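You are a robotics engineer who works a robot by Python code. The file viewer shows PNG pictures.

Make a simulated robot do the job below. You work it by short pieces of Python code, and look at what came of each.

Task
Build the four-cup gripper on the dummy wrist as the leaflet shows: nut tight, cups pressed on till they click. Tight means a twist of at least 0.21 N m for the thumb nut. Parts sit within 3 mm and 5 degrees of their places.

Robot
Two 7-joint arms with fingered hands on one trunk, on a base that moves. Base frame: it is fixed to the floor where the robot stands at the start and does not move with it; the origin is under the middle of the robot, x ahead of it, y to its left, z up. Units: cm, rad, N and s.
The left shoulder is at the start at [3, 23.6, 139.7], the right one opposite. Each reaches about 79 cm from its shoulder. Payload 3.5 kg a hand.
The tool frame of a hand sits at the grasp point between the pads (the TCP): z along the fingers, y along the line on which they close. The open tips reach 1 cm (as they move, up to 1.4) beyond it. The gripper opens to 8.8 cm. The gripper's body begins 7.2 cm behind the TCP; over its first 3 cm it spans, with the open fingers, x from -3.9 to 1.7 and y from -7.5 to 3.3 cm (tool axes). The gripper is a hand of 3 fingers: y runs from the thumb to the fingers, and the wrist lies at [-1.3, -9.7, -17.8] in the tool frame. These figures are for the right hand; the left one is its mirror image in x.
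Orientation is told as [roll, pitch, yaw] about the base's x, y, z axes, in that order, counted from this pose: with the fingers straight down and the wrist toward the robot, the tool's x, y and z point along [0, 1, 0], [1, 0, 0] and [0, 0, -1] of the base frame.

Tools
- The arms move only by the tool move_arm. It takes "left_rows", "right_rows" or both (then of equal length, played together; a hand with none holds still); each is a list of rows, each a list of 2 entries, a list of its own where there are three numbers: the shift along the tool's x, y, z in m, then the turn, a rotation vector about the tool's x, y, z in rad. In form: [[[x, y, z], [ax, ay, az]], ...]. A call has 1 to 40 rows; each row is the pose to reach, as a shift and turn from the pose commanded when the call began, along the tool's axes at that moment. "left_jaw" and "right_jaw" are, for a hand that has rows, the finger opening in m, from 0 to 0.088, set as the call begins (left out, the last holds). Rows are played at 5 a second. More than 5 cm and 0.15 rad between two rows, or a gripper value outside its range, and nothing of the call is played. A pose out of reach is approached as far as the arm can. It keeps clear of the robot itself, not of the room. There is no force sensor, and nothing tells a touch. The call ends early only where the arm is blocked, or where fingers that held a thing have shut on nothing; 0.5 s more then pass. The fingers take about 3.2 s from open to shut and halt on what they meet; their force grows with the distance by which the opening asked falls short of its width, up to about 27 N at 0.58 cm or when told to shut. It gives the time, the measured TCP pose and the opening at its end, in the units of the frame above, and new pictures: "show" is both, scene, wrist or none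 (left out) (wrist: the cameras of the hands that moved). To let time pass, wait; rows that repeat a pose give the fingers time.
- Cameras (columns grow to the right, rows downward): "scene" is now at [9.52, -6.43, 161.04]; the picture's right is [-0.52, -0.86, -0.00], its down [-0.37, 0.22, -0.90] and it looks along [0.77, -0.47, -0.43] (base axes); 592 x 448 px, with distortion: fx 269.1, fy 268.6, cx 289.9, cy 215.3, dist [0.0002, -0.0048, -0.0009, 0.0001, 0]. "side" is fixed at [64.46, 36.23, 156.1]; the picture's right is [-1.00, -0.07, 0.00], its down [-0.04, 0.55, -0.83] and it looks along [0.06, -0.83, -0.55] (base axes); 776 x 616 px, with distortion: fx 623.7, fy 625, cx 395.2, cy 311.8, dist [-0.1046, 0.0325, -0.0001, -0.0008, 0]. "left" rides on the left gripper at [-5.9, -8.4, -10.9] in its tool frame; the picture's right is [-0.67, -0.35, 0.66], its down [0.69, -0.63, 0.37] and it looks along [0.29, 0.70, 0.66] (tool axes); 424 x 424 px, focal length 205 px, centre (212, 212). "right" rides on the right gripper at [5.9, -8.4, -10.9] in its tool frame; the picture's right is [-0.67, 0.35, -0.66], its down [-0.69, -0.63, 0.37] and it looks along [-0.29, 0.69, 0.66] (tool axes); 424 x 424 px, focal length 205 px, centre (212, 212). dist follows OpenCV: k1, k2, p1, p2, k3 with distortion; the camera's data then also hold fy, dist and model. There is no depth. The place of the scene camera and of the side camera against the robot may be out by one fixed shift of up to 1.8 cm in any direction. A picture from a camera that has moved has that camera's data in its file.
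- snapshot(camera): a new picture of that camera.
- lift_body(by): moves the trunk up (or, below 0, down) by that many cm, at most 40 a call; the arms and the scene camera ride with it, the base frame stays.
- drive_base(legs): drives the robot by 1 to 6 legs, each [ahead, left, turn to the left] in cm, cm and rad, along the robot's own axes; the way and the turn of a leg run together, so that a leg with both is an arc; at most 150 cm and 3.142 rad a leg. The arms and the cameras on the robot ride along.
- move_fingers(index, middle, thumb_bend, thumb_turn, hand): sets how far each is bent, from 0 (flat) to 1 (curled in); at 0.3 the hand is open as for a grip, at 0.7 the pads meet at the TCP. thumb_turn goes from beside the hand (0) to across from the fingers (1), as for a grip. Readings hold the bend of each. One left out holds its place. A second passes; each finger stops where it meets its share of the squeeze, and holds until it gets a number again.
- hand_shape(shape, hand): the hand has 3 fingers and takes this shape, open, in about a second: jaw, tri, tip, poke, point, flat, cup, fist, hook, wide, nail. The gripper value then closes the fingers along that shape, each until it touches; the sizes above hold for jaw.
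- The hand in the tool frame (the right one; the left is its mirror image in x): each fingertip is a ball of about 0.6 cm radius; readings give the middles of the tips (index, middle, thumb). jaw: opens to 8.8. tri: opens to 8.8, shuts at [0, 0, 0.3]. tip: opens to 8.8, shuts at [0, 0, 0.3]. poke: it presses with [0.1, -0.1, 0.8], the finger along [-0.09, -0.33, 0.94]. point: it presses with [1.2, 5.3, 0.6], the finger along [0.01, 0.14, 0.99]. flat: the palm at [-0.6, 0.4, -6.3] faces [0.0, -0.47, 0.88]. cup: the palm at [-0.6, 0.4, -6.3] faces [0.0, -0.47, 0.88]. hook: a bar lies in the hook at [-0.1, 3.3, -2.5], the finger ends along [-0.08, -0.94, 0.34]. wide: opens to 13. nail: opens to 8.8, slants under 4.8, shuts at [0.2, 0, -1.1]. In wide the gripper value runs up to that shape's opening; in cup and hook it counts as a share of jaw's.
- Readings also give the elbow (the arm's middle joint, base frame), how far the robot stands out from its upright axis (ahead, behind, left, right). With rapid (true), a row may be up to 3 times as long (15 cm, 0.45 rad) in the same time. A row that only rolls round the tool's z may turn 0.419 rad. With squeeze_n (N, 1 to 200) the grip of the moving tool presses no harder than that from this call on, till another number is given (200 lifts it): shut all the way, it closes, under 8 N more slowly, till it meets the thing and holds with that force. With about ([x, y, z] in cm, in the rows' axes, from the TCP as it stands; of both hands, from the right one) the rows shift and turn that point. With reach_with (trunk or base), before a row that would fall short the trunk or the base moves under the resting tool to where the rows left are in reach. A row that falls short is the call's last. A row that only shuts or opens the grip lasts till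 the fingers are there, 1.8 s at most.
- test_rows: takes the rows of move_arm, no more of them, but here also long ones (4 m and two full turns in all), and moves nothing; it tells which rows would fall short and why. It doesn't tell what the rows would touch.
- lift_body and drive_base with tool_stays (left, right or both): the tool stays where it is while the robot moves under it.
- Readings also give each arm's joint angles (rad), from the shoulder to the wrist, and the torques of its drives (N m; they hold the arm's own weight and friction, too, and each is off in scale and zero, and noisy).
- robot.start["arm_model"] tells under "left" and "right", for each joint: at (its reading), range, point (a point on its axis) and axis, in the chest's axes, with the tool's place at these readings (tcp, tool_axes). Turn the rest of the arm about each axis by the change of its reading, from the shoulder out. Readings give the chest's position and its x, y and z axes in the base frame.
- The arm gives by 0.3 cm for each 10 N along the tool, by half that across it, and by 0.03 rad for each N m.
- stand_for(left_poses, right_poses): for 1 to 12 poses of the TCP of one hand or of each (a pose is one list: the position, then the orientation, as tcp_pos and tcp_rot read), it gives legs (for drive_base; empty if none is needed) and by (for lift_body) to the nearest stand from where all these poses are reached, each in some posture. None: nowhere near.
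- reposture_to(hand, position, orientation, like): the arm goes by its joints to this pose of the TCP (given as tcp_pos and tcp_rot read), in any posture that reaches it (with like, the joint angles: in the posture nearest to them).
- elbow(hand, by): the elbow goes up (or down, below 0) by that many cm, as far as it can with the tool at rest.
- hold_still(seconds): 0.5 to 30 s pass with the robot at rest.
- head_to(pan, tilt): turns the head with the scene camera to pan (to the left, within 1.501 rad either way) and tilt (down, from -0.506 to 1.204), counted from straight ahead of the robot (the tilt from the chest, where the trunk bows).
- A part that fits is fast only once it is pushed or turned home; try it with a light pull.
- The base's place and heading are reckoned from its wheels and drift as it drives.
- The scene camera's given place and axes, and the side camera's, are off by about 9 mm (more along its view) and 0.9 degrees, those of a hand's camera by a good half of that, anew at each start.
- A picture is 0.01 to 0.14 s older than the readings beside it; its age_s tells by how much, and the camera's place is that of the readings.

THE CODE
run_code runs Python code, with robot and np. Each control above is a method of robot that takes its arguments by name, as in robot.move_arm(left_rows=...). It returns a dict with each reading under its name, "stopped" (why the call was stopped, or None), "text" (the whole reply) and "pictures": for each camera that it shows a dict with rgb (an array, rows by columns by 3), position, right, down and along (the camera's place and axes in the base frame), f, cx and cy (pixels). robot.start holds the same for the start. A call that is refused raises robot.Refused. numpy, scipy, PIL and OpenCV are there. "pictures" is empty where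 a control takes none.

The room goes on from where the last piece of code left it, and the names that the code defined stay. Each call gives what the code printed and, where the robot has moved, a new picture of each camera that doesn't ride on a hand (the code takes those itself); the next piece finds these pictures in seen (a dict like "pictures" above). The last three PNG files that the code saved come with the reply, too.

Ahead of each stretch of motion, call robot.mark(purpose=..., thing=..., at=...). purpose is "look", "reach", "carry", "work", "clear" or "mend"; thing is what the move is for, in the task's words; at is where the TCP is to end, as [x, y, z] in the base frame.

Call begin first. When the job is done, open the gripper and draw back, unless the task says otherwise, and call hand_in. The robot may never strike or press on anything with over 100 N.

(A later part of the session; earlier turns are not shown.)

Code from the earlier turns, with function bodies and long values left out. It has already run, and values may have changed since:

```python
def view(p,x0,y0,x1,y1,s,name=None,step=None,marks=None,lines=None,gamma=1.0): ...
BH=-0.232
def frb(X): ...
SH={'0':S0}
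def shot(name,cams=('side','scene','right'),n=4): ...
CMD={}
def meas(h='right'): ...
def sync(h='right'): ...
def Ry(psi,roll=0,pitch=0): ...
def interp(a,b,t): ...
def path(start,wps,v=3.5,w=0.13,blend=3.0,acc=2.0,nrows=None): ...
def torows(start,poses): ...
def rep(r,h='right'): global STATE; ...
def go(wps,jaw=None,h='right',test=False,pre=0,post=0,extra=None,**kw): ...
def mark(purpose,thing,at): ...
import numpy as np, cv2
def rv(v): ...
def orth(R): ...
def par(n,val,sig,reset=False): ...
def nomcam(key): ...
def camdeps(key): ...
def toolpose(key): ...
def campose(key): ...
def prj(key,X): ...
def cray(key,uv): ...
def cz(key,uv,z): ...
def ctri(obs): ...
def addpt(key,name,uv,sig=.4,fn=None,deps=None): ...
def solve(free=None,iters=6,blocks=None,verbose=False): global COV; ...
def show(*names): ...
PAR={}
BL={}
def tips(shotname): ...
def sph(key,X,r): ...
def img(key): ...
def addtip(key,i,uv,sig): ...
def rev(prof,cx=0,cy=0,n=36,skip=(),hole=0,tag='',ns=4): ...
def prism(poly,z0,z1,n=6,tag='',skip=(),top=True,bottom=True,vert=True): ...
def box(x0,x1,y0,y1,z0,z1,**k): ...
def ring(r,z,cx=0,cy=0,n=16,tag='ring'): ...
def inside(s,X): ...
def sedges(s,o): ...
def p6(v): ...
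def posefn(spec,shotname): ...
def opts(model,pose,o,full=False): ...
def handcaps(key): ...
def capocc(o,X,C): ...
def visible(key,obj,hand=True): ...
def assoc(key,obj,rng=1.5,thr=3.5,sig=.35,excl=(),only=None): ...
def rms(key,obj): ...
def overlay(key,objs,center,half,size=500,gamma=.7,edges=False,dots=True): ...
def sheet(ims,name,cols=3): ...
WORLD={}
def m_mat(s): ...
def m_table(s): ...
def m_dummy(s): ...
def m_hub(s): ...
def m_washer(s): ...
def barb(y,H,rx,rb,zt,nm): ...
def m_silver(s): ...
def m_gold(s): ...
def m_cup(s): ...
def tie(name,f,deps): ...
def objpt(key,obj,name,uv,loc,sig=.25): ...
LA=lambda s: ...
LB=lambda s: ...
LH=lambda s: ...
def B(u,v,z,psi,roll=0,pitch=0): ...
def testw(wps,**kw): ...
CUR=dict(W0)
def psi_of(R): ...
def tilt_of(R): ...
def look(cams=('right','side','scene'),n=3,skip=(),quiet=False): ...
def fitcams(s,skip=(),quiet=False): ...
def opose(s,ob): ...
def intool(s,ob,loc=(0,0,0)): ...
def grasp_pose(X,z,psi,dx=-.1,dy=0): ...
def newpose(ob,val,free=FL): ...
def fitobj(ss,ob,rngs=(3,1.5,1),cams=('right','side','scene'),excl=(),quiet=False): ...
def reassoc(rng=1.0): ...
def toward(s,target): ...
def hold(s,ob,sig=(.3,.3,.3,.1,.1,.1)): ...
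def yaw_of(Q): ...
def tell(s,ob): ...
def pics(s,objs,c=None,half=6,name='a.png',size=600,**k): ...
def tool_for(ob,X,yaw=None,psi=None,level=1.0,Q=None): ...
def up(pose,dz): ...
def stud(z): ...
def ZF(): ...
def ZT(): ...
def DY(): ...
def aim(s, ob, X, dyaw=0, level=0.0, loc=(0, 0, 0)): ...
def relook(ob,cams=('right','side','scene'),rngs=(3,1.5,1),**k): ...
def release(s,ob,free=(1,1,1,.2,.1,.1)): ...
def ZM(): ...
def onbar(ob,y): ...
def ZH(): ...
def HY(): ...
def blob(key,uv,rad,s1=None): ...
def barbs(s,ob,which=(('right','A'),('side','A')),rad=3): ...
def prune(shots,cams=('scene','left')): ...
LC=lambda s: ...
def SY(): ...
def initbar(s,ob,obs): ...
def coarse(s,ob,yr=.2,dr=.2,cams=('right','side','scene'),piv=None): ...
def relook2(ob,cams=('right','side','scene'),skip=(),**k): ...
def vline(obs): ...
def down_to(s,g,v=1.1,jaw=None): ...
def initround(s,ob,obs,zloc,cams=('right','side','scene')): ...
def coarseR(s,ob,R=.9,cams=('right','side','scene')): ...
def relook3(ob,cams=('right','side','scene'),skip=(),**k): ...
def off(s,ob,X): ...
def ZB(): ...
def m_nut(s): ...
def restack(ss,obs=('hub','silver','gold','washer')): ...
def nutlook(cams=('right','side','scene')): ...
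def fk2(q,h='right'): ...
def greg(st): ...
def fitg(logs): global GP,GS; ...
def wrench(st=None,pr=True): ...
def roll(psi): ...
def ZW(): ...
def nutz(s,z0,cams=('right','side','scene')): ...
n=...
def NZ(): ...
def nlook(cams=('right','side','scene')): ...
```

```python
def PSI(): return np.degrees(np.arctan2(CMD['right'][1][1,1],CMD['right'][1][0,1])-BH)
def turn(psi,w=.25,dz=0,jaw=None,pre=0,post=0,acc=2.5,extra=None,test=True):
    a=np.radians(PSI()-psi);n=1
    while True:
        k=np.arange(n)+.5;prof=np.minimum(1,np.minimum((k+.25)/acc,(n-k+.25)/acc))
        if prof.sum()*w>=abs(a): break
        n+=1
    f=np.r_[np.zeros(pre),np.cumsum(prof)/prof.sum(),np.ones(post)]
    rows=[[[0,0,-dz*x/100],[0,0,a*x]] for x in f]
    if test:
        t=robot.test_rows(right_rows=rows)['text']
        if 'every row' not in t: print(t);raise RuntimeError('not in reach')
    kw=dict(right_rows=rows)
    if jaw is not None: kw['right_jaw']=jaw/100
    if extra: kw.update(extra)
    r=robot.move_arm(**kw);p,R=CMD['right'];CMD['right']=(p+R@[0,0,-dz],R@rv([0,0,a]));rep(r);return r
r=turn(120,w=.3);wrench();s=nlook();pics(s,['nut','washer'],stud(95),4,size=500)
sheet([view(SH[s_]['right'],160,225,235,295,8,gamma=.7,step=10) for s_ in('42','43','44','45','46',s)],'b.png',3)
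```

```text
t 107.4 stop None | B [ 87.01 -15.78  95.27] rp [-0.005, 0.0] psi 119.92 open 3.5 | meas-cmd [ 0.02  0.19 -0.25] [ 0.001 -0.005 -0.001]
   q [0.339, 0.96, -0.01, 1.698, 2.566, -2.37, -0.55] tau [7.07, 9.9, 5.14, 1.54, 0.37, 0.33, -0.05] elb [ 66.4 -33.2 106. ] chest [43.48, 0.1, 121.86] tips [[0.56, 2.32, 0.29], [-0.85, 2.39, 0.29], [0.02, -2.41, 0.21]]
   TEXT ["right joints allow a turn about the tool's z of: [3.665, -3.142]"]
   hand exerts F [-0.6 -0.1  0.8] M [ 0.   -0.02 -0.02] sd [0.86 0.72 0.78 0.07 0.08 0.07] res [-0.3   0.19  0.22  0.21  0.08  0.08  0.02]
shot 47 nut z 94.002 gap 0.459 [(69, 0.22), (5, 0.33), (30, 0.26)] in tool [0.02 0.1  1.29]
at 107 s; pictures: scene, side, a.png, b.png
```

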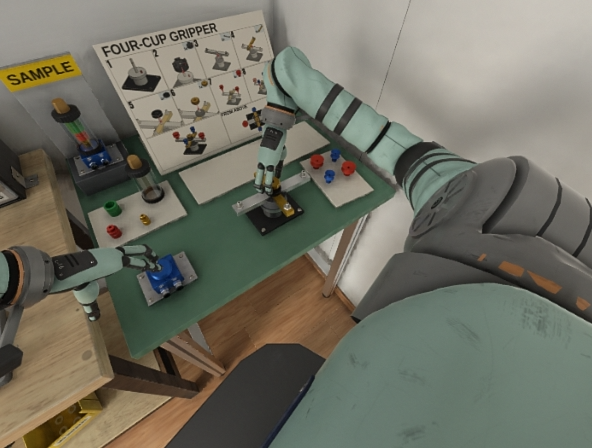

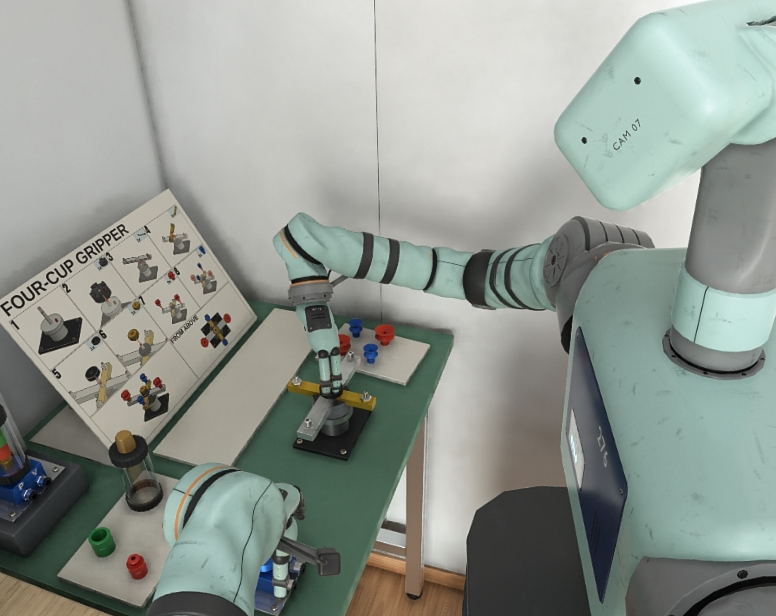

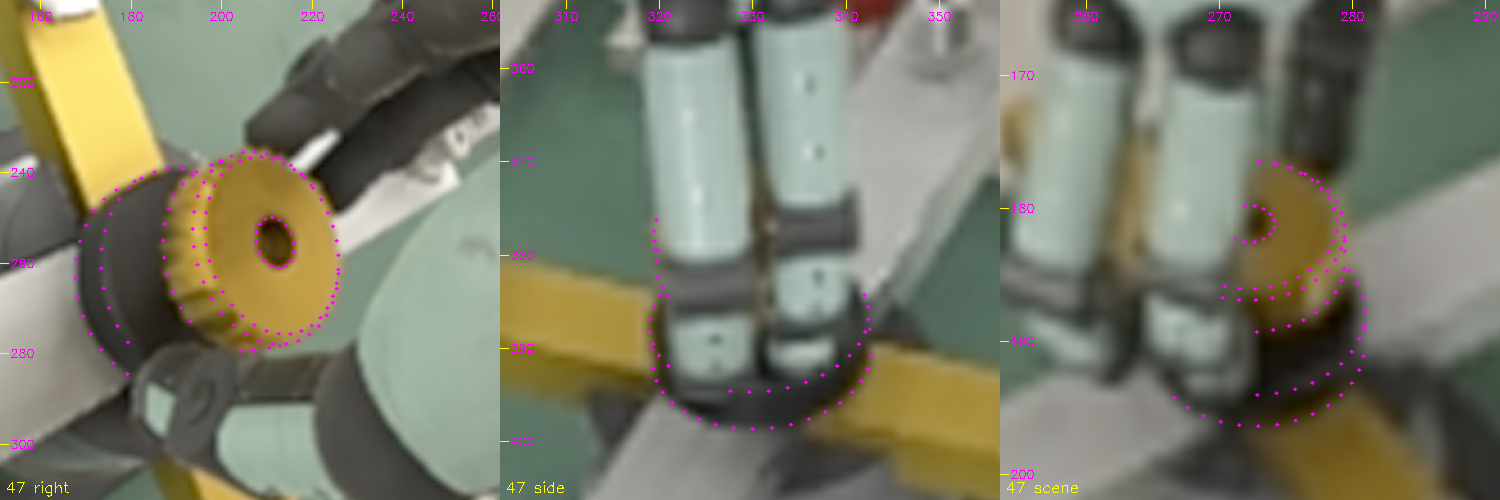

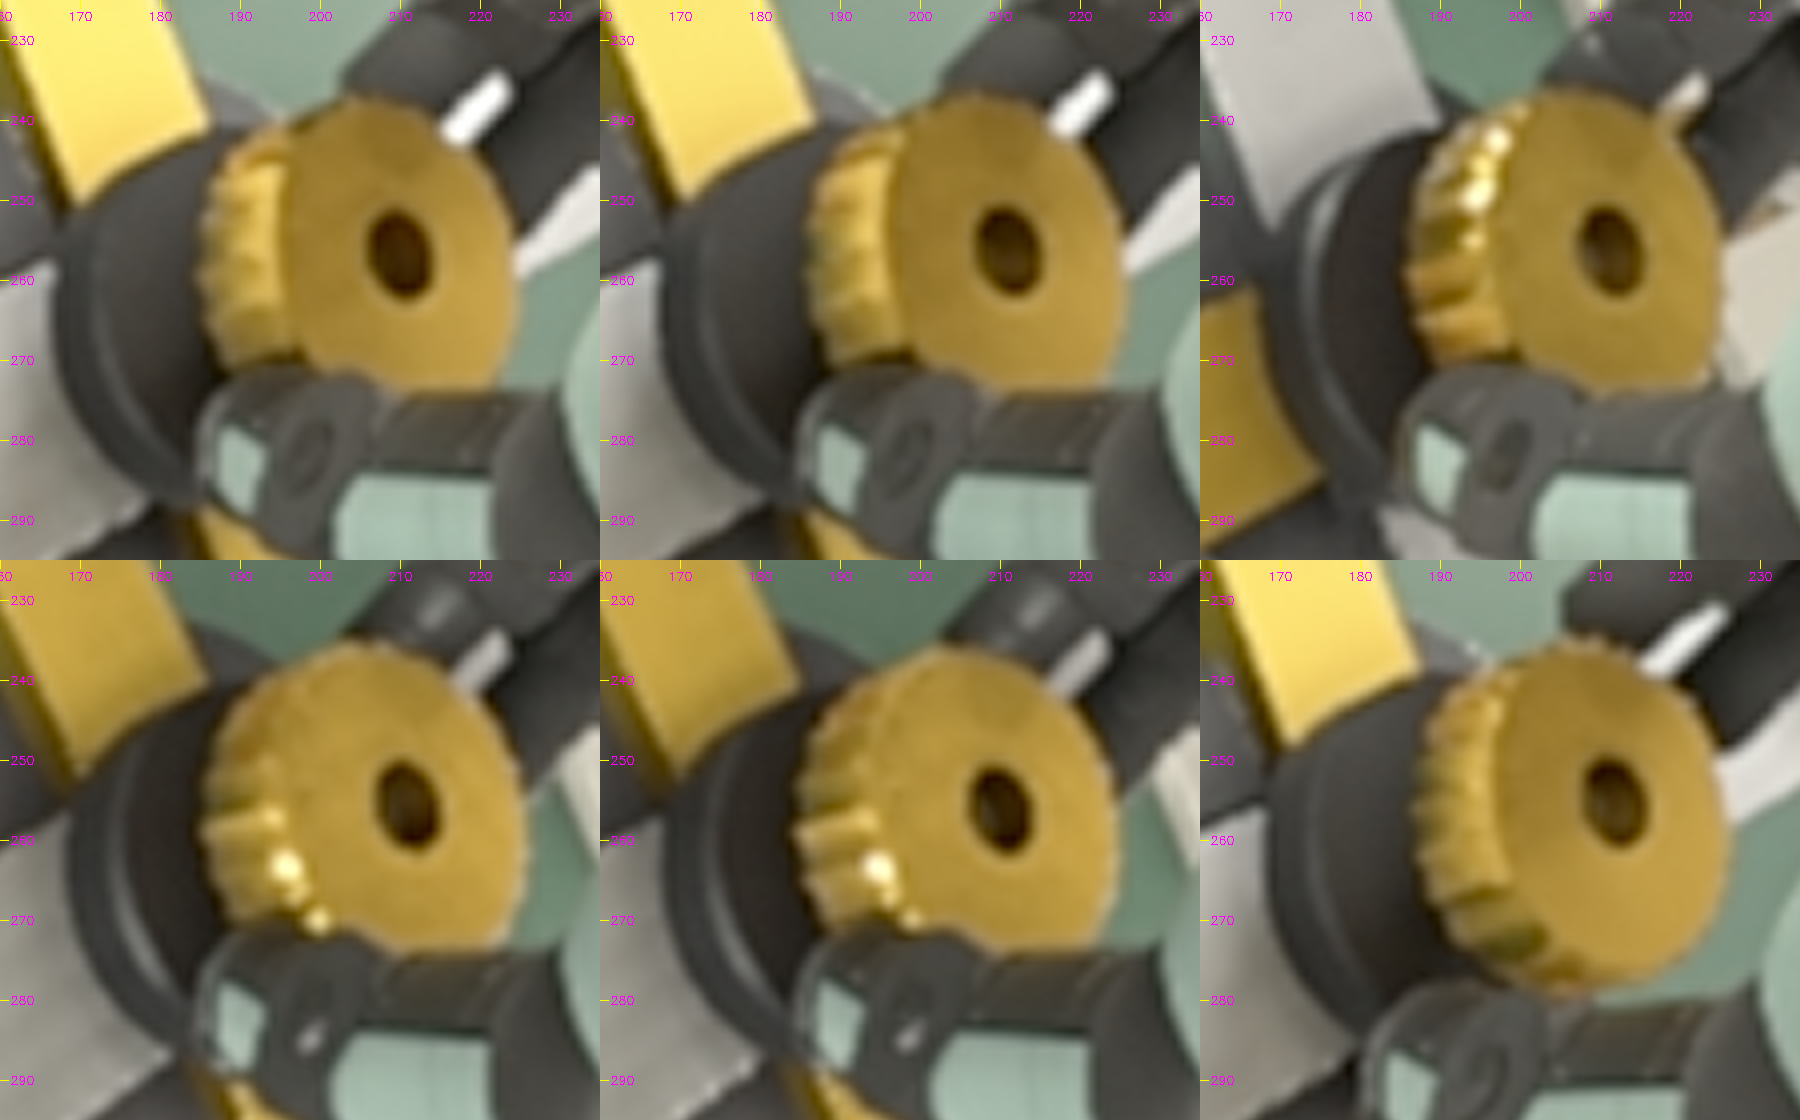

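```python
def stroke(to=-70,back=140,sq=11,dzb=0):
    global s
    r=go([],jaw=0,pre=1,extra=dict(squeeze_n=sq))
    if r['stopped'] or r['right_opening']<1.8: return False
    r=turn(to,w=.25,dz=-(PSI()-to)/360*.125);w_=wrench()
    if r['stopped'] or abs(w_[5])>.16 or np.linalg.norm(w_[:3])>7:
        s=nlook();return False
    r=go([],jaw=3.6,pre=1)
    r=turn(back,w=.33,dz=dzb);s=nlook()
    return not r['stopped']
mark('work','thumb nut',frb(stud(ZW()+1.45)))
ok=stroke(dzb=.12)
if ok: ok=stroke()
print(ok);pics(s,['nut','washer'],stud(95),4,size=500)
```

```text
t 108.9 stop None | B [ 87.03 -15.74  95.28] rp [-0.005, 0.0] psi 119.92 open 2.46 | meas-cmd [ 0.04  0.23 -0.24] [ 0.001 -0.005 -0.001]
   q [0.339, 0.96, -0.01, 1.698, 2.566, -2.37, -0.55] tau [7.3, 9.54, 5.56, 1.2, 0.2, 0.05, -0.09] elb [ 66.4 -33.2 106. ] chest [43.47, 0.13, 121.86] tips [[0.45, 1.77, 0.29], [-0.98, 1.64, 0.36], [-0.05, -1.73, 0.19]]
   TEXT ["right joints allow a turn about the tool's z of: [3.665, -3.142]"]
t 112.4 stop None | B [ 86.9  -15.91  95.45] rp [0.002, 0.001] psi -70.24 open 2.22 | meas-cmd [-0.09  0.06 -0.01] [ 0.001 -0.002 -0.004]
   q [0.342, -0.066, 0.218, 2.201, 0.443, -2.88, 2.087] tau [8.29, 0.36, -1.46, 2.9, 0.14, 0.2, 0.03] elb [61.2 -7.8 93.5] chest [43.38, 0.2, 121.91] tips [[0.58, 1.79, 0.29], [-0.9, 1.59, 0.3], [-0.01, -1.9, 0.21]]
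   TEXT ["right joints allow a turn about the tool's z of: [0.349, -6.283]"]
   hand exerts F [1.5 2.1 1.8] M [-0.01  0.01 -0.05] sd [1.16 0.89 0.75 0.08 0.08 0.08] res [ 1.39 -0.1  -0.83  0.26  0.3   0.32  0.11]
t 114.1 stop None | B [ 87.   -15.93  95.33] rp [-0.003, -0.003] psi -70.19 open 3.43 | meas-cmd [ 0.01  0.04 -0.13] [-0.003  0.003 -0.003]
   q [0.344, -0.063, 0.218, 2.196, 0.443, -2.876, 2.086] tau [6.76, 0.85, -0.58, 2.5, -0.12, -0.09, -0.06] elb [61.2 -7.8 93.5] chest [43.38, 0.22, 121.91] tips [[0.57, 2.4, 0.36], [-0.85, 2.45, 0.42], [-0.02, -2.57, 0.34]]
   TEXT ["right joints allow a turn about the tool's z of: [0.349, -6.283]"]
t 117.9 stop None | B [ 87.02 -15.95  95.6 ] rp [0.005, -0.002] psi 139.80 open 3.43 | meas-cmd [0.03 0.02 0.02] [-0.001  0.005 -0.003]
   q [0.489, 1.089, -0.286, 1.63, 2.723, -2.414, -0.801] tau [7.89, 9.91, 5.73, 1.07, 0.38, 0.27, -0.05] elb [ 69.4 -34.1 110. ] chest [43.4, 0.05, 121.87] tips [[0.47, 2.37, 0.33], [-0.85, 2.45, 0.42], [-0.02, -2.57, 0.34]]
   TEXT ["right joints allow a turn about the tool's z of: [2.967, -2.793]"]
shot 48 nut z 93.940 gap 0.397 [(66, 0.22), (26, 0.28), (11, 0.52)] in tool [-0.05  0.04  1.51]
t 119.1 stop None | B [ 87.03 -15.96  95.57] rp [0.005, -0.002] psi 139.80 open 2.25 | meas-cmd [ 0.04  0.01 -0.01] [-0.001  0.005 -0.003]
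   q [0.489, 1.087, -0.286, 1.63, 2.721, -2.414, -0.799] tau [7.97, 9.8, 5.5, 1.18, 0.38, 0.32, -0.05] elb [ 69.5 -33.9 110.1] chest [43.39, 0.02, 121.87] tips [[0.42, 1.82, 0.22], [-0.89, 1.61, 0.33], [0.03, -1.74, 0.17]]
   TEXT ["right joints allow a turn about the tool's z of: [2.967, -2.793]"]
t 123.4 stop None | B [ 86.93 -15.92  95.36] rp [0.004, 0.0] psi -70.13 open 2.16 | meas-cmd [-0.06  0.05 -0.14] [ 0.    -0.004 -0.002]
   q [0.344, -0.065, 0.216, 2.199, 0.45, -2.883, 2.091] tau [7.47, -0.57, -0.69, 2.16, 0.11, 0.15, -0.01] elb [61.5 -7.8 93.3] chest [43.36, 0.14, 121.8] tips [[0.62, 1.63, 0.25], [-0.89, 1.61, 0.33], [-0.11, -1.79, 0.28]]
   TEXT ["right joints allow a turn about the tool's z of: [0.349, -6.283]"]
   hand exerts F [ 0.6  1.5 -1.4] M [-0.    0.02 -0.09] sd [1.17 0.89 0.75 0.08 0.08 0.08] res [ 0.55 -1.02 -0.08 -0.5   0.27  0.27  0.07]
t 125.2 stop None | B [ 87.08 -15.86  95.34] rp [0.002, 0.0] psi -70.13 open 3.36 | meas-cmd [ 0.09  0.11 -0.16] [ 0.    -0.002 -0.002]
   q [0.344, -0.063, 0.218, 2.197, 0.45, -2.88, 2.089] tau [6.66, 0.82, -0.48, 2.34, -0.09, -0.04, -0.08] elb [61.5 -8.1 93.4] chest [43.4, 0.18, 121.79] tips [[0.56, 2.45, 0.38], [-0.98, 2.36, 0.38], [-0.02, -2.49, 0.38]]
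   TEXT ["right joints allow a turn about the tool's z of: [0.349, -6.283]"]
t 129.0 stop None | B [ 87.08 -15.84  95.31] rp [0.002, -0.002] psi 140.03 open 3.41 | meas-cmd [ 0.09  0.13 -0.19] [0.    0.003 0.001]
   q [0.496, 1.093, -0.302, 1.625, 2.714, -2.4, -0.822] tau [8.77, 9.07, 5.68, 0.63, 0.38, 0.19, -0.06] elb [ 69.5 -34.1 110. ] chest [43.54, -0.04, 121.91] tips [[0.56, 2.45, 0.38], [-0.98, 2.36, 0.38], [-0.04, -2.45, 0.25]]
   TEXT ["right joints allow a turn about the tool's z of: [3.142, -2.793]"]
shot 49 nut z 93.862 gap 0.319 [(69, 0.18), (24, 0.23), (13, 0.27)] in tool [-0.02  0.04  1.43]
True
at 129 s; pictures: scene, side, a.png
```

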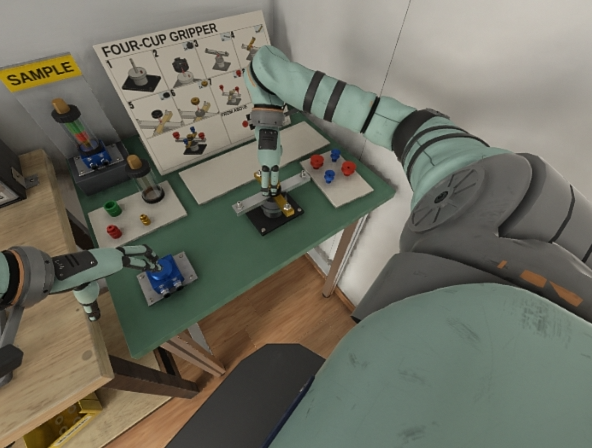

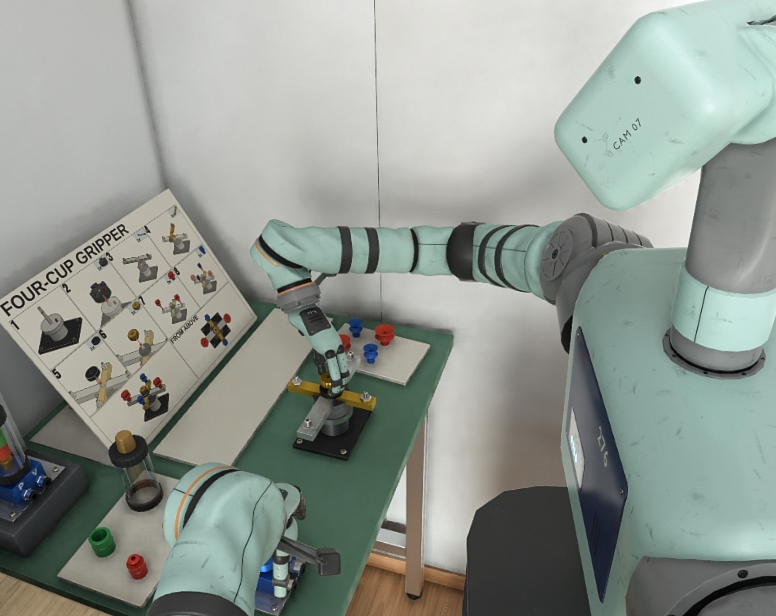

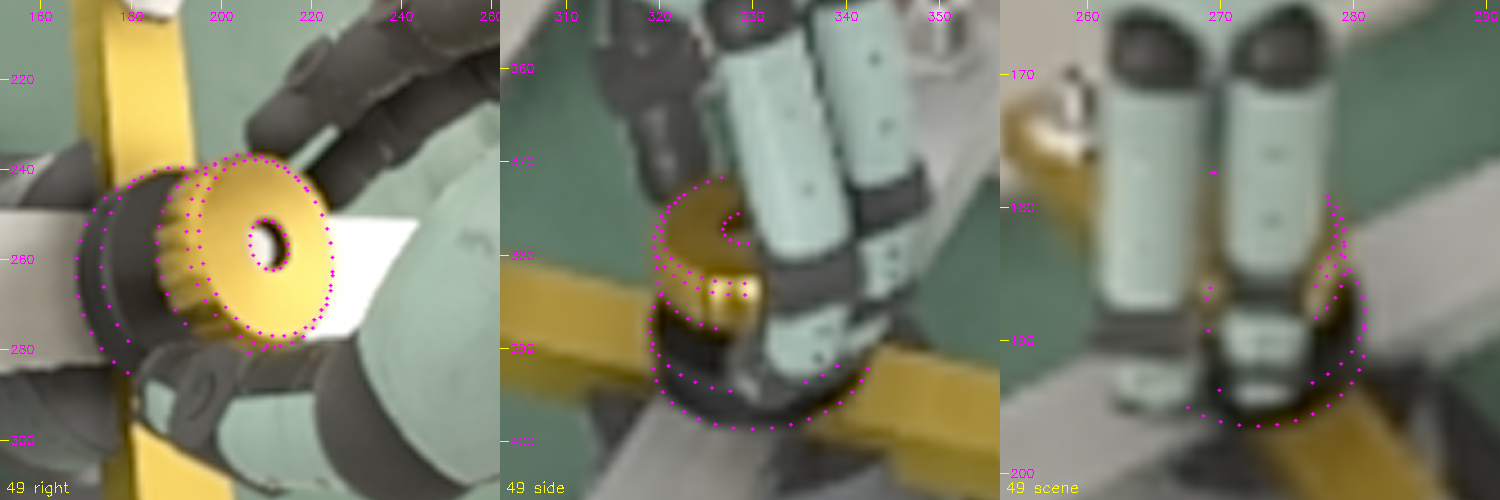

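```python
for i in range(3):
    ok=stroke(to=-65)
    if not ok: break
print(ok);pics(s,['nut','washer'],stud(95),4,size=500)
```

```text
t 130.5 stop None | B [ 87.08 -15.82  95.29] rp [0.002, -0.002] psi 140.03 open 2.28 | meas-cmd [ 0.09  0.15 -0.21] [0.    0.003 0.001]
   q [0.494, 1.093, -0.302, 1.625, 2.712, -2.398, -0.822] tau [8.13, 9.8, 6.22, 0.73, 0.19, 0.04, -0.05] elb [ 69.5 -34.1 110. ] chest [43.55, -0.01, 121.91] tips [[0.63, 1.79, 0.21], [-0.94, 1.59, 0.32], [-0.01, -1.86, 0.25]]
   TEXT ["right joints allow a turn about the tool's z of: [3.142, -2.793]"]
t 134.7 stop None | B [ 86.87 -15.91  95.22] rp [0.007, -0.005] psi -65.60 open 2.18 | meas-cmd [-0.12  0.06 -0.21] [-0.004 -0.008 -0.011]
   q [0.309, -0.019, 0.187, 2.227, 0.527, -2.876, 2.072] tau [8.35, 0.47, -1.19, 2.56, 0.13, 0.24, 0.0] elb [61.2 -9.2 93. ] chest [43.33, 0.09, 121.94] tips [[0.48, 1.72, 0.31], [-0.94, 1.59, 0.32], [-0.01, -1.86, 0.25]]
   TEXT ["right joints allow a turn about the tool's z of: [0.349, -6.283]"]
   hand exerts F [2.3 1.7 0.9] M [-0.04  0.03 -0.02] sd [1.22 0.85 0.74 0.08 0.08 0.08] res [ 1.72 -0.22 -0.88 -0.1   0.29  0.35  0.08]
t 136.5 stop None | B [ 87.04 -15.89  95.3 ] rp [0.004, -0.006] psi -65.20 open 3.46 | meas-cmd [ 0.05  0.08 -0.13] [-0.005 -0.005 -0.004]
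   q [0.311, -0.016, 0.187, 2.224, 0.531, -2.876, 2.068] tau [6.47, 1.21, -0.14, 2.25, -0.1, -0.05, -0.11] elb [61.  -9.6 93. ] chest [43.38, 0.14, 121.94] tips [[0.52, 2.4, 0.34], [-1.01, 2.34, 0.44], [-0.09, -2.44, 0.27]]
   TEXT ["right joints allow a turn about the tool's z of: [0.349, -6.283]"]
t 140.0 stop None | B [ 87.14 -15.79  95.38] rp [0.001, 0.0] psi 139.97 open 3.44 | meas-cmd [ 0.15  0.18 -0.05] [-0.001  0.001 -0.   ]
   q [0.496, 1.112, -0.318, 1.63, 2.704, -2.365, -0.846] tau [8.74, 9.16, 5.61, 0.88, 0.38, 0.2, -0.04] elb [ 69.2 -34.2 110.6] chest [43.42, 0.06, 121.89] tips [[0.52, 2.4, 0.34], [-0.91, 2.37, 0.41], [-0.09, -2.44, 0.27]]
   TEXT ["right joints allow a turn about the tool's z of: [3.142, -2.793]"]
shot 50 nut z 93.792 gap 0.249 [(67, 0.23), (25, 0.26), (13, 0.46)] in tool [-0.06  0.02  1.47]
t 141.4 stop None | B [ 86.96 -15.92  95.29] rp [0.001, 0.0] psi 139.97 open 2.21 | meas-cmd [-0.03  0.05 -0.14] [-0.001  0.001 -0.   ]
   q [0.496, 1.11, -0.318, 1.63, 2.704, -2.365, -0.848] tau [8.43, 9.94, 6.18, 0.37, 0.03, -0.06, -0.06] elb [ 69.6 -34.2 110.7] chest [43.42, 0.1, 121.89] tips [[0.61, 1.62, 0.4], [-0.93, 1.67, 0.33], [-0.12, -1.93, 0.2]]
   TEXT ["right joints allow a turn about the tool's z of: [3.142, -2.793]"]
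t 145.4 stop None | B [ 86.91 -15.96  95.36] rp [0.003, -0.005] psi -65.37 open 2.11 | meas-cmd [-0.08  0.01 -0.  ] [-0.004 -0.004 -0.007]
   q [0.311, -0.021, 0.19, 2.231, 0.527, -2.878, 2.065] tau [6.13, -0.35, -0.93, 2.69, -0.04, -0.15, -0.12] elb [60.9 -9.2 93. ] chest [43.6, 0.12, 121.93] tips [[0.61, 1.62, 0.4], [-0.93, 1.67, 0.33], [0.12, -1.89, 0.16]]
   TEXT ["right joints allow a turn about the tool's z of: [0.349, -6.283]"]
   hand exerts F [-3.1  2.5  0.1] M [-0.01  0.   -0.06] sd [1.22 0.86 0.75 0.08 0.08 0.08] res [-0.49 -1.03 -0.62  0.04  0.12 -0.04 -0.04]
t 147.2 stop None | B [ 87.07 -16.    95.17] rp [0.002, -0.006] psi -65.15 open 3.54 | meas-cmd [ 0.08 -0.03 -0.19] [-0.005 -0.003 -0.003]
   q [0.311, -0.017, 0.187, 2.225, 0.527, -2.875, 2.063] tau [6.32, 1.22, -0.04, 2.37, -0.08, -0.06, -0.08] elb [61.1 -9.6 93.3] chest [43.47, 0.21, 121.87] tips [[0.44, 2.48, 0.27], [-0.88, 2.4, 0.26], [-0.05, -2.51, 0.39]]
   TEXT ["right joints allow a turn about the tool's z of: [0.349, -6.283]"]
t 150.7 stop None | B [ 87.11 -16.02  95.13] rp [0.003, -0.001] psi 139.74 open 3.54 | meas-cmd [ 0.12 -0.05 -0.23] [-0.001  0.003 -0.004]
   q [0.492, 1.098, -0.305, 1.627, 2.704, -2.382, -0.831] tau [8.07, 9.14, 5.97, 0.99, 0.39, 0.2, -0.06] elb [ 69.4 -33.8 110.2] chest [43.41, 0.15, 121.91] tips [[0.44, 2.48, 0.27], [-0.88, 2.4, 0.26], [-0.05, -2.51, 0.39]]
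   TEXT ["right joints allow a turn about the tool's z of: [3.142, -2.793]"]
shot 51 nut z 93.719 gap 0.176 [(72, 0.18), (24, 0.3), (14, 0.15)] in tool [-0.01  0.04  1.41]
t 152.2 stop None | B [ 87.01 -15.93  95.11] rp [0.003, -0.001] psi 139.74 open 2.43 | meas-cmd [ 0.02  0.04 -0.25] [-0.001  0.003 -0.004]
   q [0.49, 1.098, -0.305, 1.627, 2.704, -2.382, -0.831] tau [8.62, 9.03, 5.98, 1.08, 0.56, 0.35, -0.07] elb [ 69.6 -34.  110.4] chest [43.39, 0.13, 121.91] tips [[0.48, 1.77, 0.23], [-0.93, 1.7, 0.29], [-0.07, -1.81, 0.25]]
   TEXT ["right joints allow a turn about the tool's z of: [3.142, -2.793]"]
t 156.5 stop None | B [ 87.06 -15.9   95.21] rp [0.004, -0.005] psi -65.09 open 2.17 | meas-cmd [ 0.07  0.07 -0.08] [-0.004 -0.005 -0.002]
   q [0.307, -0.016, 0.183, 2.231, 0.534, -2.878, 2.07] tau [5.78, 1.05, -0.23, 2.5, -0.33, -0.35, -0.08] elb [61.  -9.4 92.6] chest [43.5, 0.12, 121.87] tips [[0.48, 1.77, 0.23], [-0.91, 1.59, 0.31], [0.08, -1.81, 0.27]]
   TEXT ["right joints allow a turn about the tool's z of: [0.349, -6.283]"]
   hand exerts F [-1.1 -0.7 -0.7] M [-0.02  0.   -0.05] sd [1.22 0.85 0.74 0.08 0.08 0.08] res [-0.82  0.35  0.03 -0.16 -0.17 -0.24 -0.  ]
t 158.3 stop None | B [ 86.97 -15.84  95.08] rp [0.002, -0.005] psi -65.09 open 3.46 | meas-cmd [-0.02  0.13 -0.21] [-0.004 -0.003 -0.002]
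   q [0.305, -0.014, 0.185, 2.227, 0.536, -2.875, 2.068] tau [6.38, 1.09, -0.12, 2.35, -0.12, -0.06, -0.09] elb [60.9 -9.7 93.2] chest [43.48, 0.15, 121.87] tips [[0.64, 2.4, 0.31], [-0.93, 2.43, 0.32], [0.05, -2.56, 0.26]]
   TEXT ["right joints allow a turn about the tool's z of: [0.349, -6.283]"]
t 161.8 stop None | B [ 87.12 -15.85  95.15] rp [-0.003, 0.006] psi 139.80 open 3.45 | meas-cmd [ 0.13  0.12 -0.14] [-0.003 -0.006 -0.003]
   q [0.483, 1.093, -0.288, 1.634, 2.704, -2.393, -0.824] tau [7.91, 10.04, 5.74, 1.12, 0.37, 0.25, -0.04] elb [ 69.4 -33.9 110. ] chest [43.43, -0.06, 121.84] tips [[0.64, 2.4, 0.31], [-0.93, 2.43, 0.32], [0.05, -2.56, 0.26]]
   TEXT ["right joints allow a turn about the tool's z of: [3.142, -2.793]"]
shot 52 nut z 93.672 gap 0.129 [(70, 0.39), (25, 0.25), (13, 0.5)] in tool [-0.05  0.07  1.5 ]
True
at 162 s; pictures: scene, side, a.png
```

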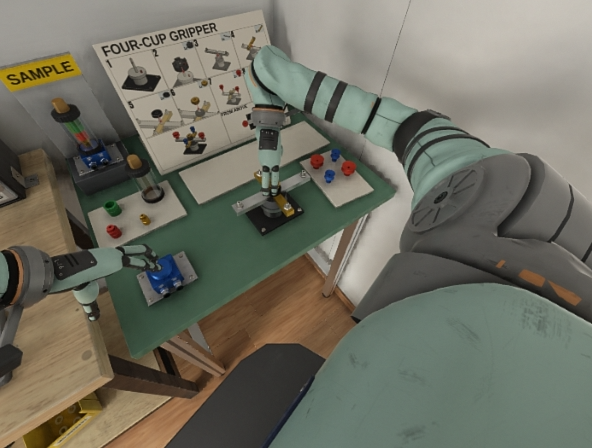

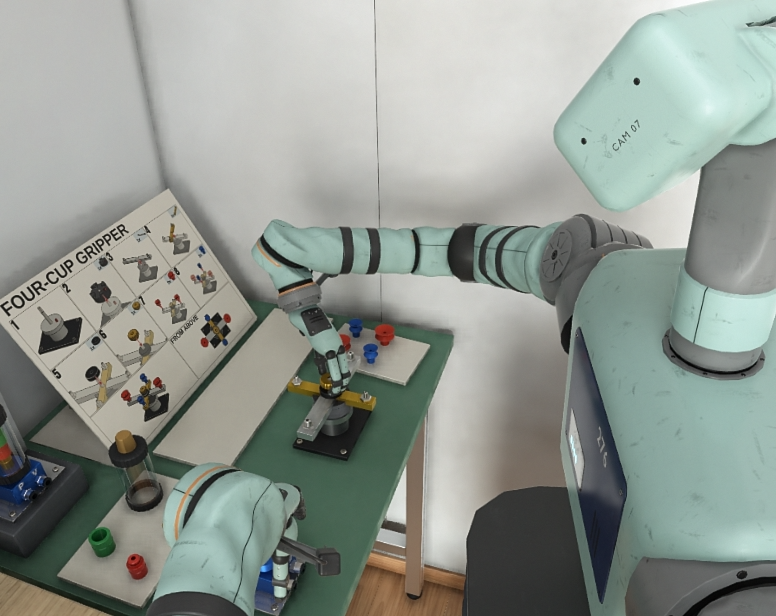

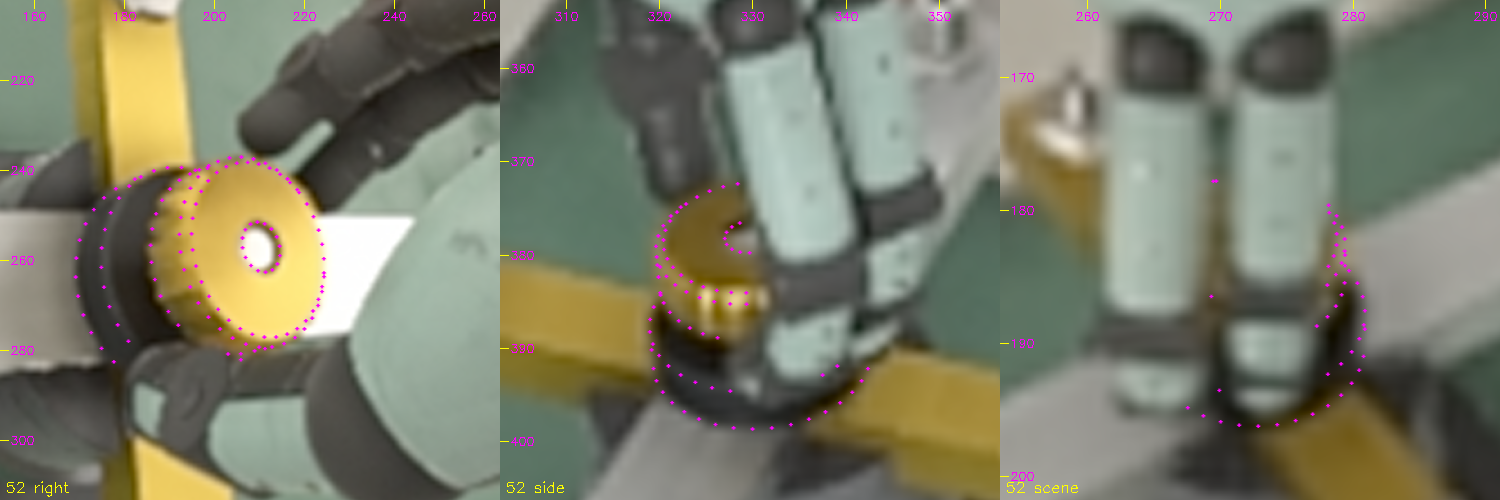

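```python
ok=stroke(to=-65)
print(ok);pics(s,['nut','washer'],stud(95),4,size=500)
```

```text
t 163.3 stop None | B [ 87.13 -15.88  95.12] rp [-0.003, 0.006] psi 139.80 open 2.4 | meas-cmd [ 0.14  0.09 -0.17] [-0.003 -0.006 -0.003]
   q [0.483, 1.093, -0.288, 1.634, 2.702, -2.393, -0.824] tau [8.57, 9.07, 5.78, 1.03, 0.64, 0.37, -0.06] elb [ 69.3 -34.  110.2] chest [43.44, -0.08, 121.84] tips [[0.57, 1.74, 0.27], [-1.02, 1.68, 0.33], [0.01, -1.84, 0.18]]
   TEXT ["right joints allow a turn about the tool's z of: [3.142, -2.793]"]
t 167.4 stop None | B [ 86.86 -15.86  95.08] rp [0.004, -0.003] psi -65.55 open 2.36 | meas-cmd [-0.13  0.11 -0.14] [-0.002 -0.005 -0.01 ]
   q [0.305, -0.019, 0.183, 2.227, 0.532, -2.882, 2.08] tau [6.37, 0.07, -0.82, 2.05, 0.18, 0.05, -0.11] elb [60.9 -9.1 92.9] chest [43.49, 0.09, 122.0] tips [[0.57, 1.88, 0.27], [-0.81, 1.7, 0.25], [-0.06, -1.72, 0.24]]
   TEXT ["right joints allow a turn about the tool's z of: [0.349, -6.283]"]
   hand exerts F [ 0.   1.4 -2.1] M [-0.02  0.02  0.02] sd [1.22 0.85 0.74 0.08 0.08 0.08] res [-0.22 -0.59 -0.53 -0.64  0.34  0.17 -0.03]
t 169.5 stop None | B [ 86.95 -15.87  94.96] rp [0.0, -0.003] psi -65.15 open 3.55 | meas-cmd [-0.04  0.1  -0.26] [-0.003 -0.001 -0.003]
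   q [0.305, -0.014, 0.185, 2.225, 0.538, -2.878, 2.073] tau [6.37, 1.22, -0.42, 2.31, -0.16, -0.05, -0.05] elb [61.  -9.5 93.1] chest [43.47, 0.1, 121.99] tips [[0.66, 2.42, 0.36], [-0.94, 2.37, 0.45], [0.03, -2.42, 0.14]]
   TEXT ["right joints allow a turn about the tool's z of: [0.349, -6.283]"]
t 173.0 stop None | B [ 87.   -15.91  94.98] rp [-0.004, 0.0] psi 140.03 open 3.55 | meas-cmd [ 0.01  0.06 -0.24] [ 0.002 -0.003  0.001]
   q [0.492, 1.107, -0.316, 1.627, 2.695, -2.36, -0.86] tau [8.58, 9.27, 5.63, 0.92, 0.36, 0.25, -0.04] elb [ 69.6 -34.3 110.6] chest [43.46, 0.13, 121.9] tips [[0.66, 2.42, 0.36], [-0.94, 2.37, 0.45], [0.03, -2.42, 0.14]]
   TEXT ["right joints allow a turn about the tool's z of: [3.142, -2.793]"]
shot 53 nut z 93.591 gap 0.048 [(67, 0.3), (26, 0.38), (11, 0.27)] in tool [-0.04  0.05  1.45]
True
at 173 s; pictures: scene, side, a.png
```

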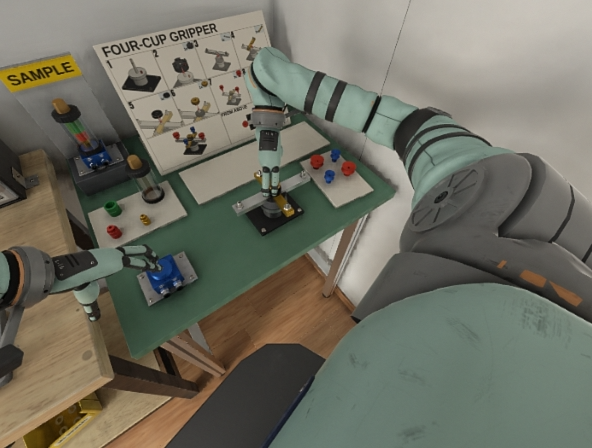

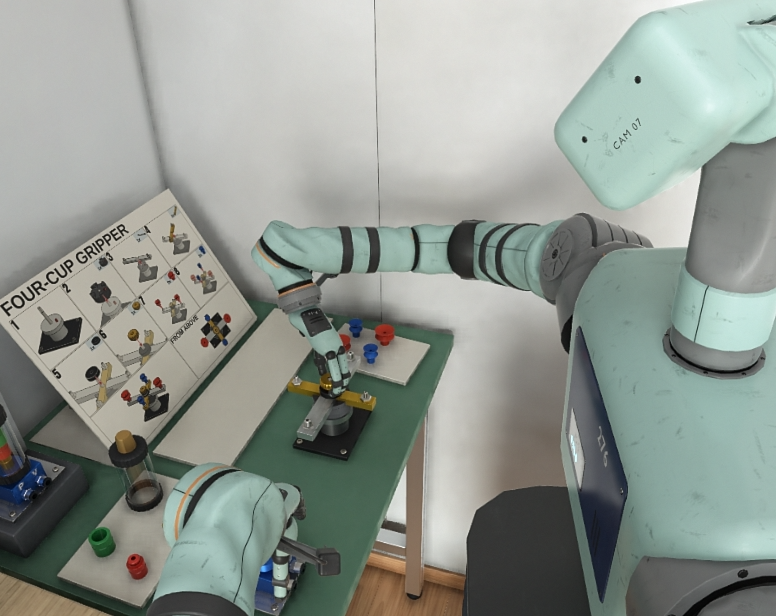

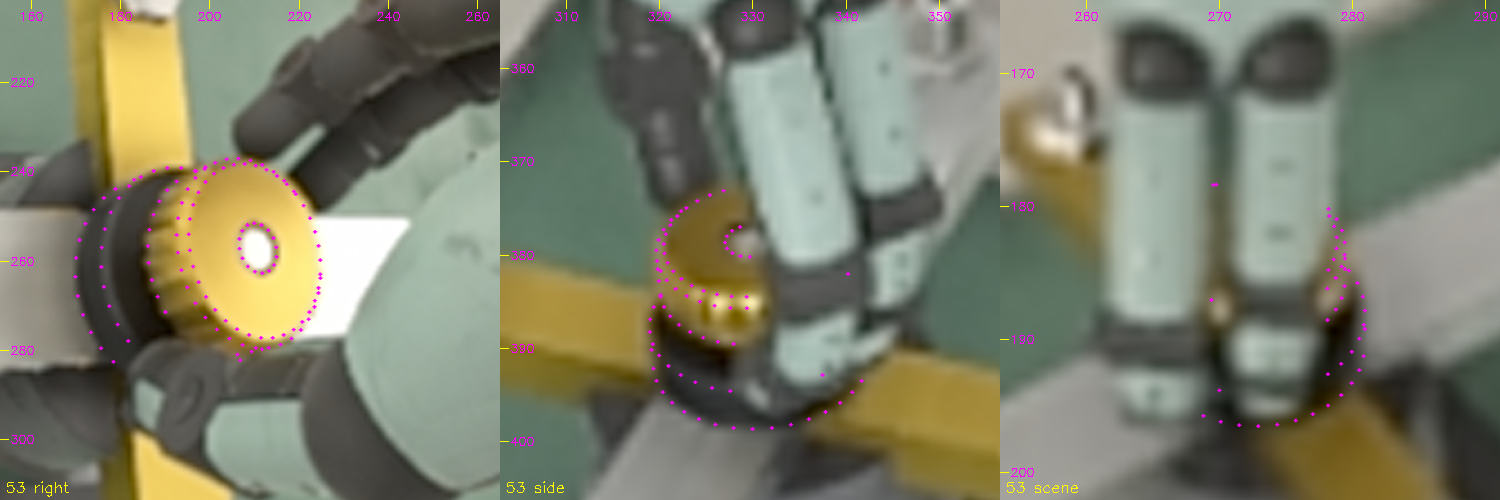

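```python
r=go([],jaw=0,pre=1,extra=dict(squeeze_n=14));wrench();ss=[nlook()]
for ps_ in(75,15,-45):
    r=turn(ps_,w=.2,dz=-.02);w_=wrench();ss.append(nlook())
    if r['stopped'] or w_[5]<-.17: break
s=ss[-1]
sheet([view(SH[s_]['right'],160,215,245,300,7,gamma=.7,step=10) for s_ in ss],'b.png',2)
```

```text
t 174.3 stop None | B [ 86.98 -15.88  94.95] rp [-0.004, -0.002] psi 140.03 open 2.46 | meas-cmd [-0.01  0.09 -0.27] [ 0.004 -0.002  0.001]
   q [0.49, 1.105, -0.316, 1.627, 2.695, -2.36, -0.86] tau [8.45, 10.56, 6.05, 0.69, 0.2, 0.08, -0.06] elb [ 69.6 -34.3 110.6] chest [43.46, 0.14, 121.9] tips [[0.53, 1.72, 0.34], [-0.94, 1.59, 0.31], [0.0, -1.86, 0.23]]
   TEXT ["right joints allow a turn about the tool's z of: [3.142, -2.793]"]
   hand exerts F [ 0.3 -1.   1.3] M [-0.02 -0.02  0.01] sd [0.81 0.68 0.81 0.07 0.08 0.07] res [ 0.01  0.52  0.6   0.07 -0.1  -0.1   0.01]
shot 54 nut z 93.635 gap 0.092 [(54, 0.37), (17, 0.42), (12, 0.23)] in tool [-0.02  0.01  1.4 ]
t 176.2 stop None | B [ 87.   -15.86  94.97] rp [-0.004, 0.002] psi 74.94 open 2.19 | meas-cmd [ 0.01  0.11 -0.23] [-0.004 -0.003 -0.001]
   q [0.042, 1.033, 0.133, 1.965, 2.033, -1.649, -0.272] tau [4.59, 9.96, 6.32, 0.75, 0.11, 0.02, -0.06] elb [ 59.8 -37.1 106.5] chest [43.39, 0.04, 121.85] tips [[0.53, 1.72, 0.34], [-0.93, 1.55, 0.32], [-0.15, -1.93, 0.16]]
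   TEXT ["right joints allow a turn about the tool's z of: [1.92, -4.014]"]
   hand exerts F [-0.5 -2.5  1.7] M [ 0.02  0.01 -0.03] sd [0.78 0.71 0.81 0.07 0.08 0.07] res [-0.01  0.14  0.96 -0.4  -0.17 -0.27  0.01]
shot 55 nut z 93.640 gap 0.097 [(59, 0.34), (36, 0.43), (39, 0.29)] in tool [-0.01 -0.01  1.42]
t 178.1 stop None | B [ 86.96 -15.62  95.04] rp [-0.001, -0.004] psi 14.73 open 2.11 | meas-cmd [-0.03  0.35 -0.14] [-0.001 -0.004 -0.005]
   q [-0.082, 0.929, 0.129, 2.32, 1.237, -1.639, 0.963] tau [3.87, 9.12, 6.27, 0.79, -1.26, -0.4, -0.03] elb [ 56.1 -36.4 103.7] chest [43.45, 0.08, 121.96] tips [[0.61, 1.64, 0.32], [-0.93, 1.55, 0.32], [-0.19, -1.85, 0.19]]
   TEXT ["right joints allow a turn about the tool's z of: [0.873, -5.061]"]
   hand exerts F [ 2.  -4.1  2.6] M [-0.07 -0.05 -0.24] sd [0.92 0.64 0.83 0.08 0.08 0.07] res [ 0.71  1.18  1.56 -0.7  -1.24 -0.6   0.04]
shot 56 nut z 93.636 gap 0.094 [(51, 0.4), (40, 0.37), (34, 0.31)] in tool [-0.19 -0.03  1.45]
at 178 s; pictures: scene, side, b.png
```

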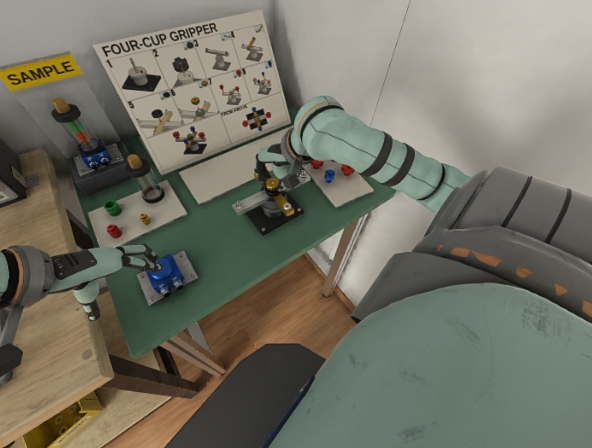

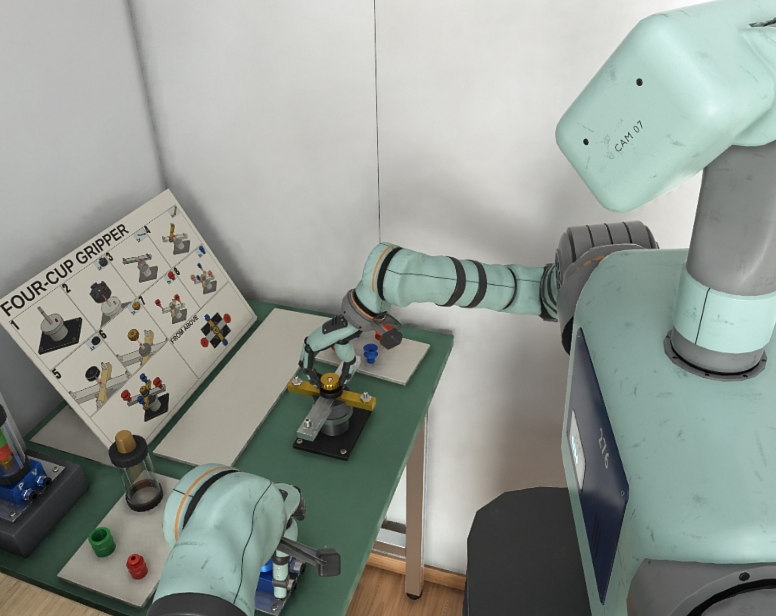

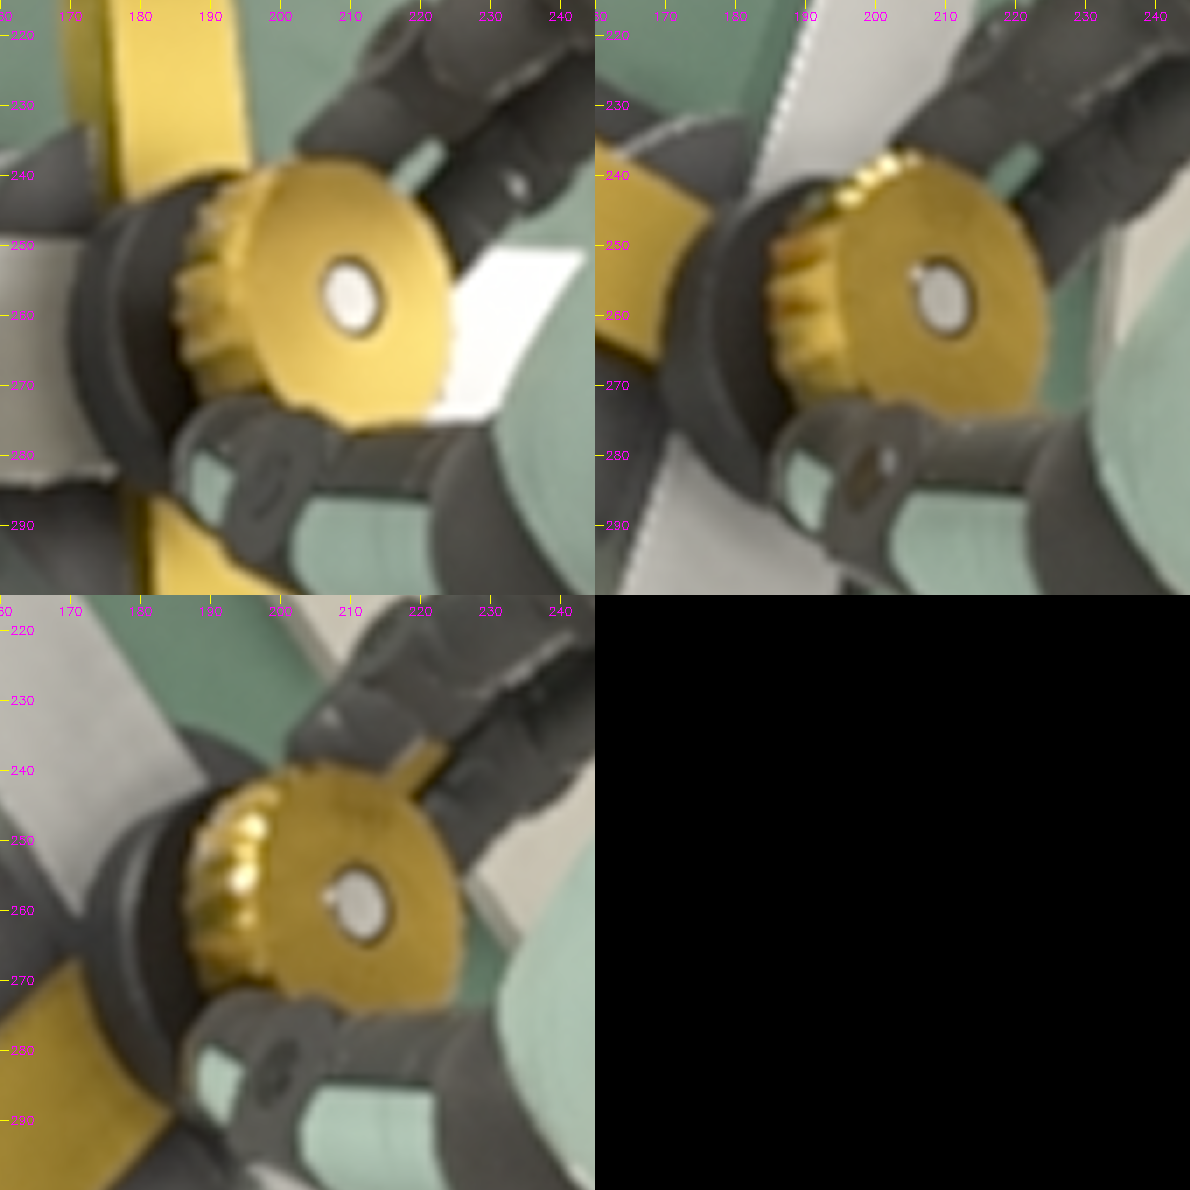

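```python
r=turn(-10,w=.1,pre=2,jaw=0,extra=dict(squeeze_n=20));w_=wrench();s=nlook();ss.append(s)
sheet([view(SH[s_]['right'],160,215,245,300,7,gamma=.7,step=10) for s_ in ss[-2:]]+[view(SH[s_]['side'],313,368,347,402,17.5,gamma=.7,step=10) for s_ in ss[-2:]],'b.png',2)
```

```text
t 180.2 stop None | B [ 86.92 -15.7   95.14] rp [0.002, -0.006] psi -9.91 open 1.98 | meas-cmd [-0.07  0.27 -0.04] [-0.001 -0.006  0.002]
   q [0.012, 0.878, 0.0, 2.384, 1.117, -2.009, 1.592] tau [3.76, 8.47, 6.13, 0.55, -1.47, -1.21, 0.01] elb [ 58.5 -34.4 102.4] chest [43.46, 0.22, 121.97] tips [[0.61, 1.64, 0.32], [-0.89, 1.69, 0.46], [-0.27, -1.79, 0.24]]
   TEXT ["right joints allow a turn about the tool's z of: [0.524, -5.411]"]
   hand exerts F [ 0.5 -6.1  2.4] M [-0.04 -0.02 -0.31] sd [0.94 0.59 0.77 0.08 0.08 0.07] res [-0.04  1.33  1.77 -1.09 -1.33 -1.24  0.09]
shot 57 nut z 93.629 gap 0.086 [(47, 0.47), (40, 0.39), (9, 0.49)] in tool [-0.25  0.01  1.52]
at 180 s; pictures: scene, side, b.png
```

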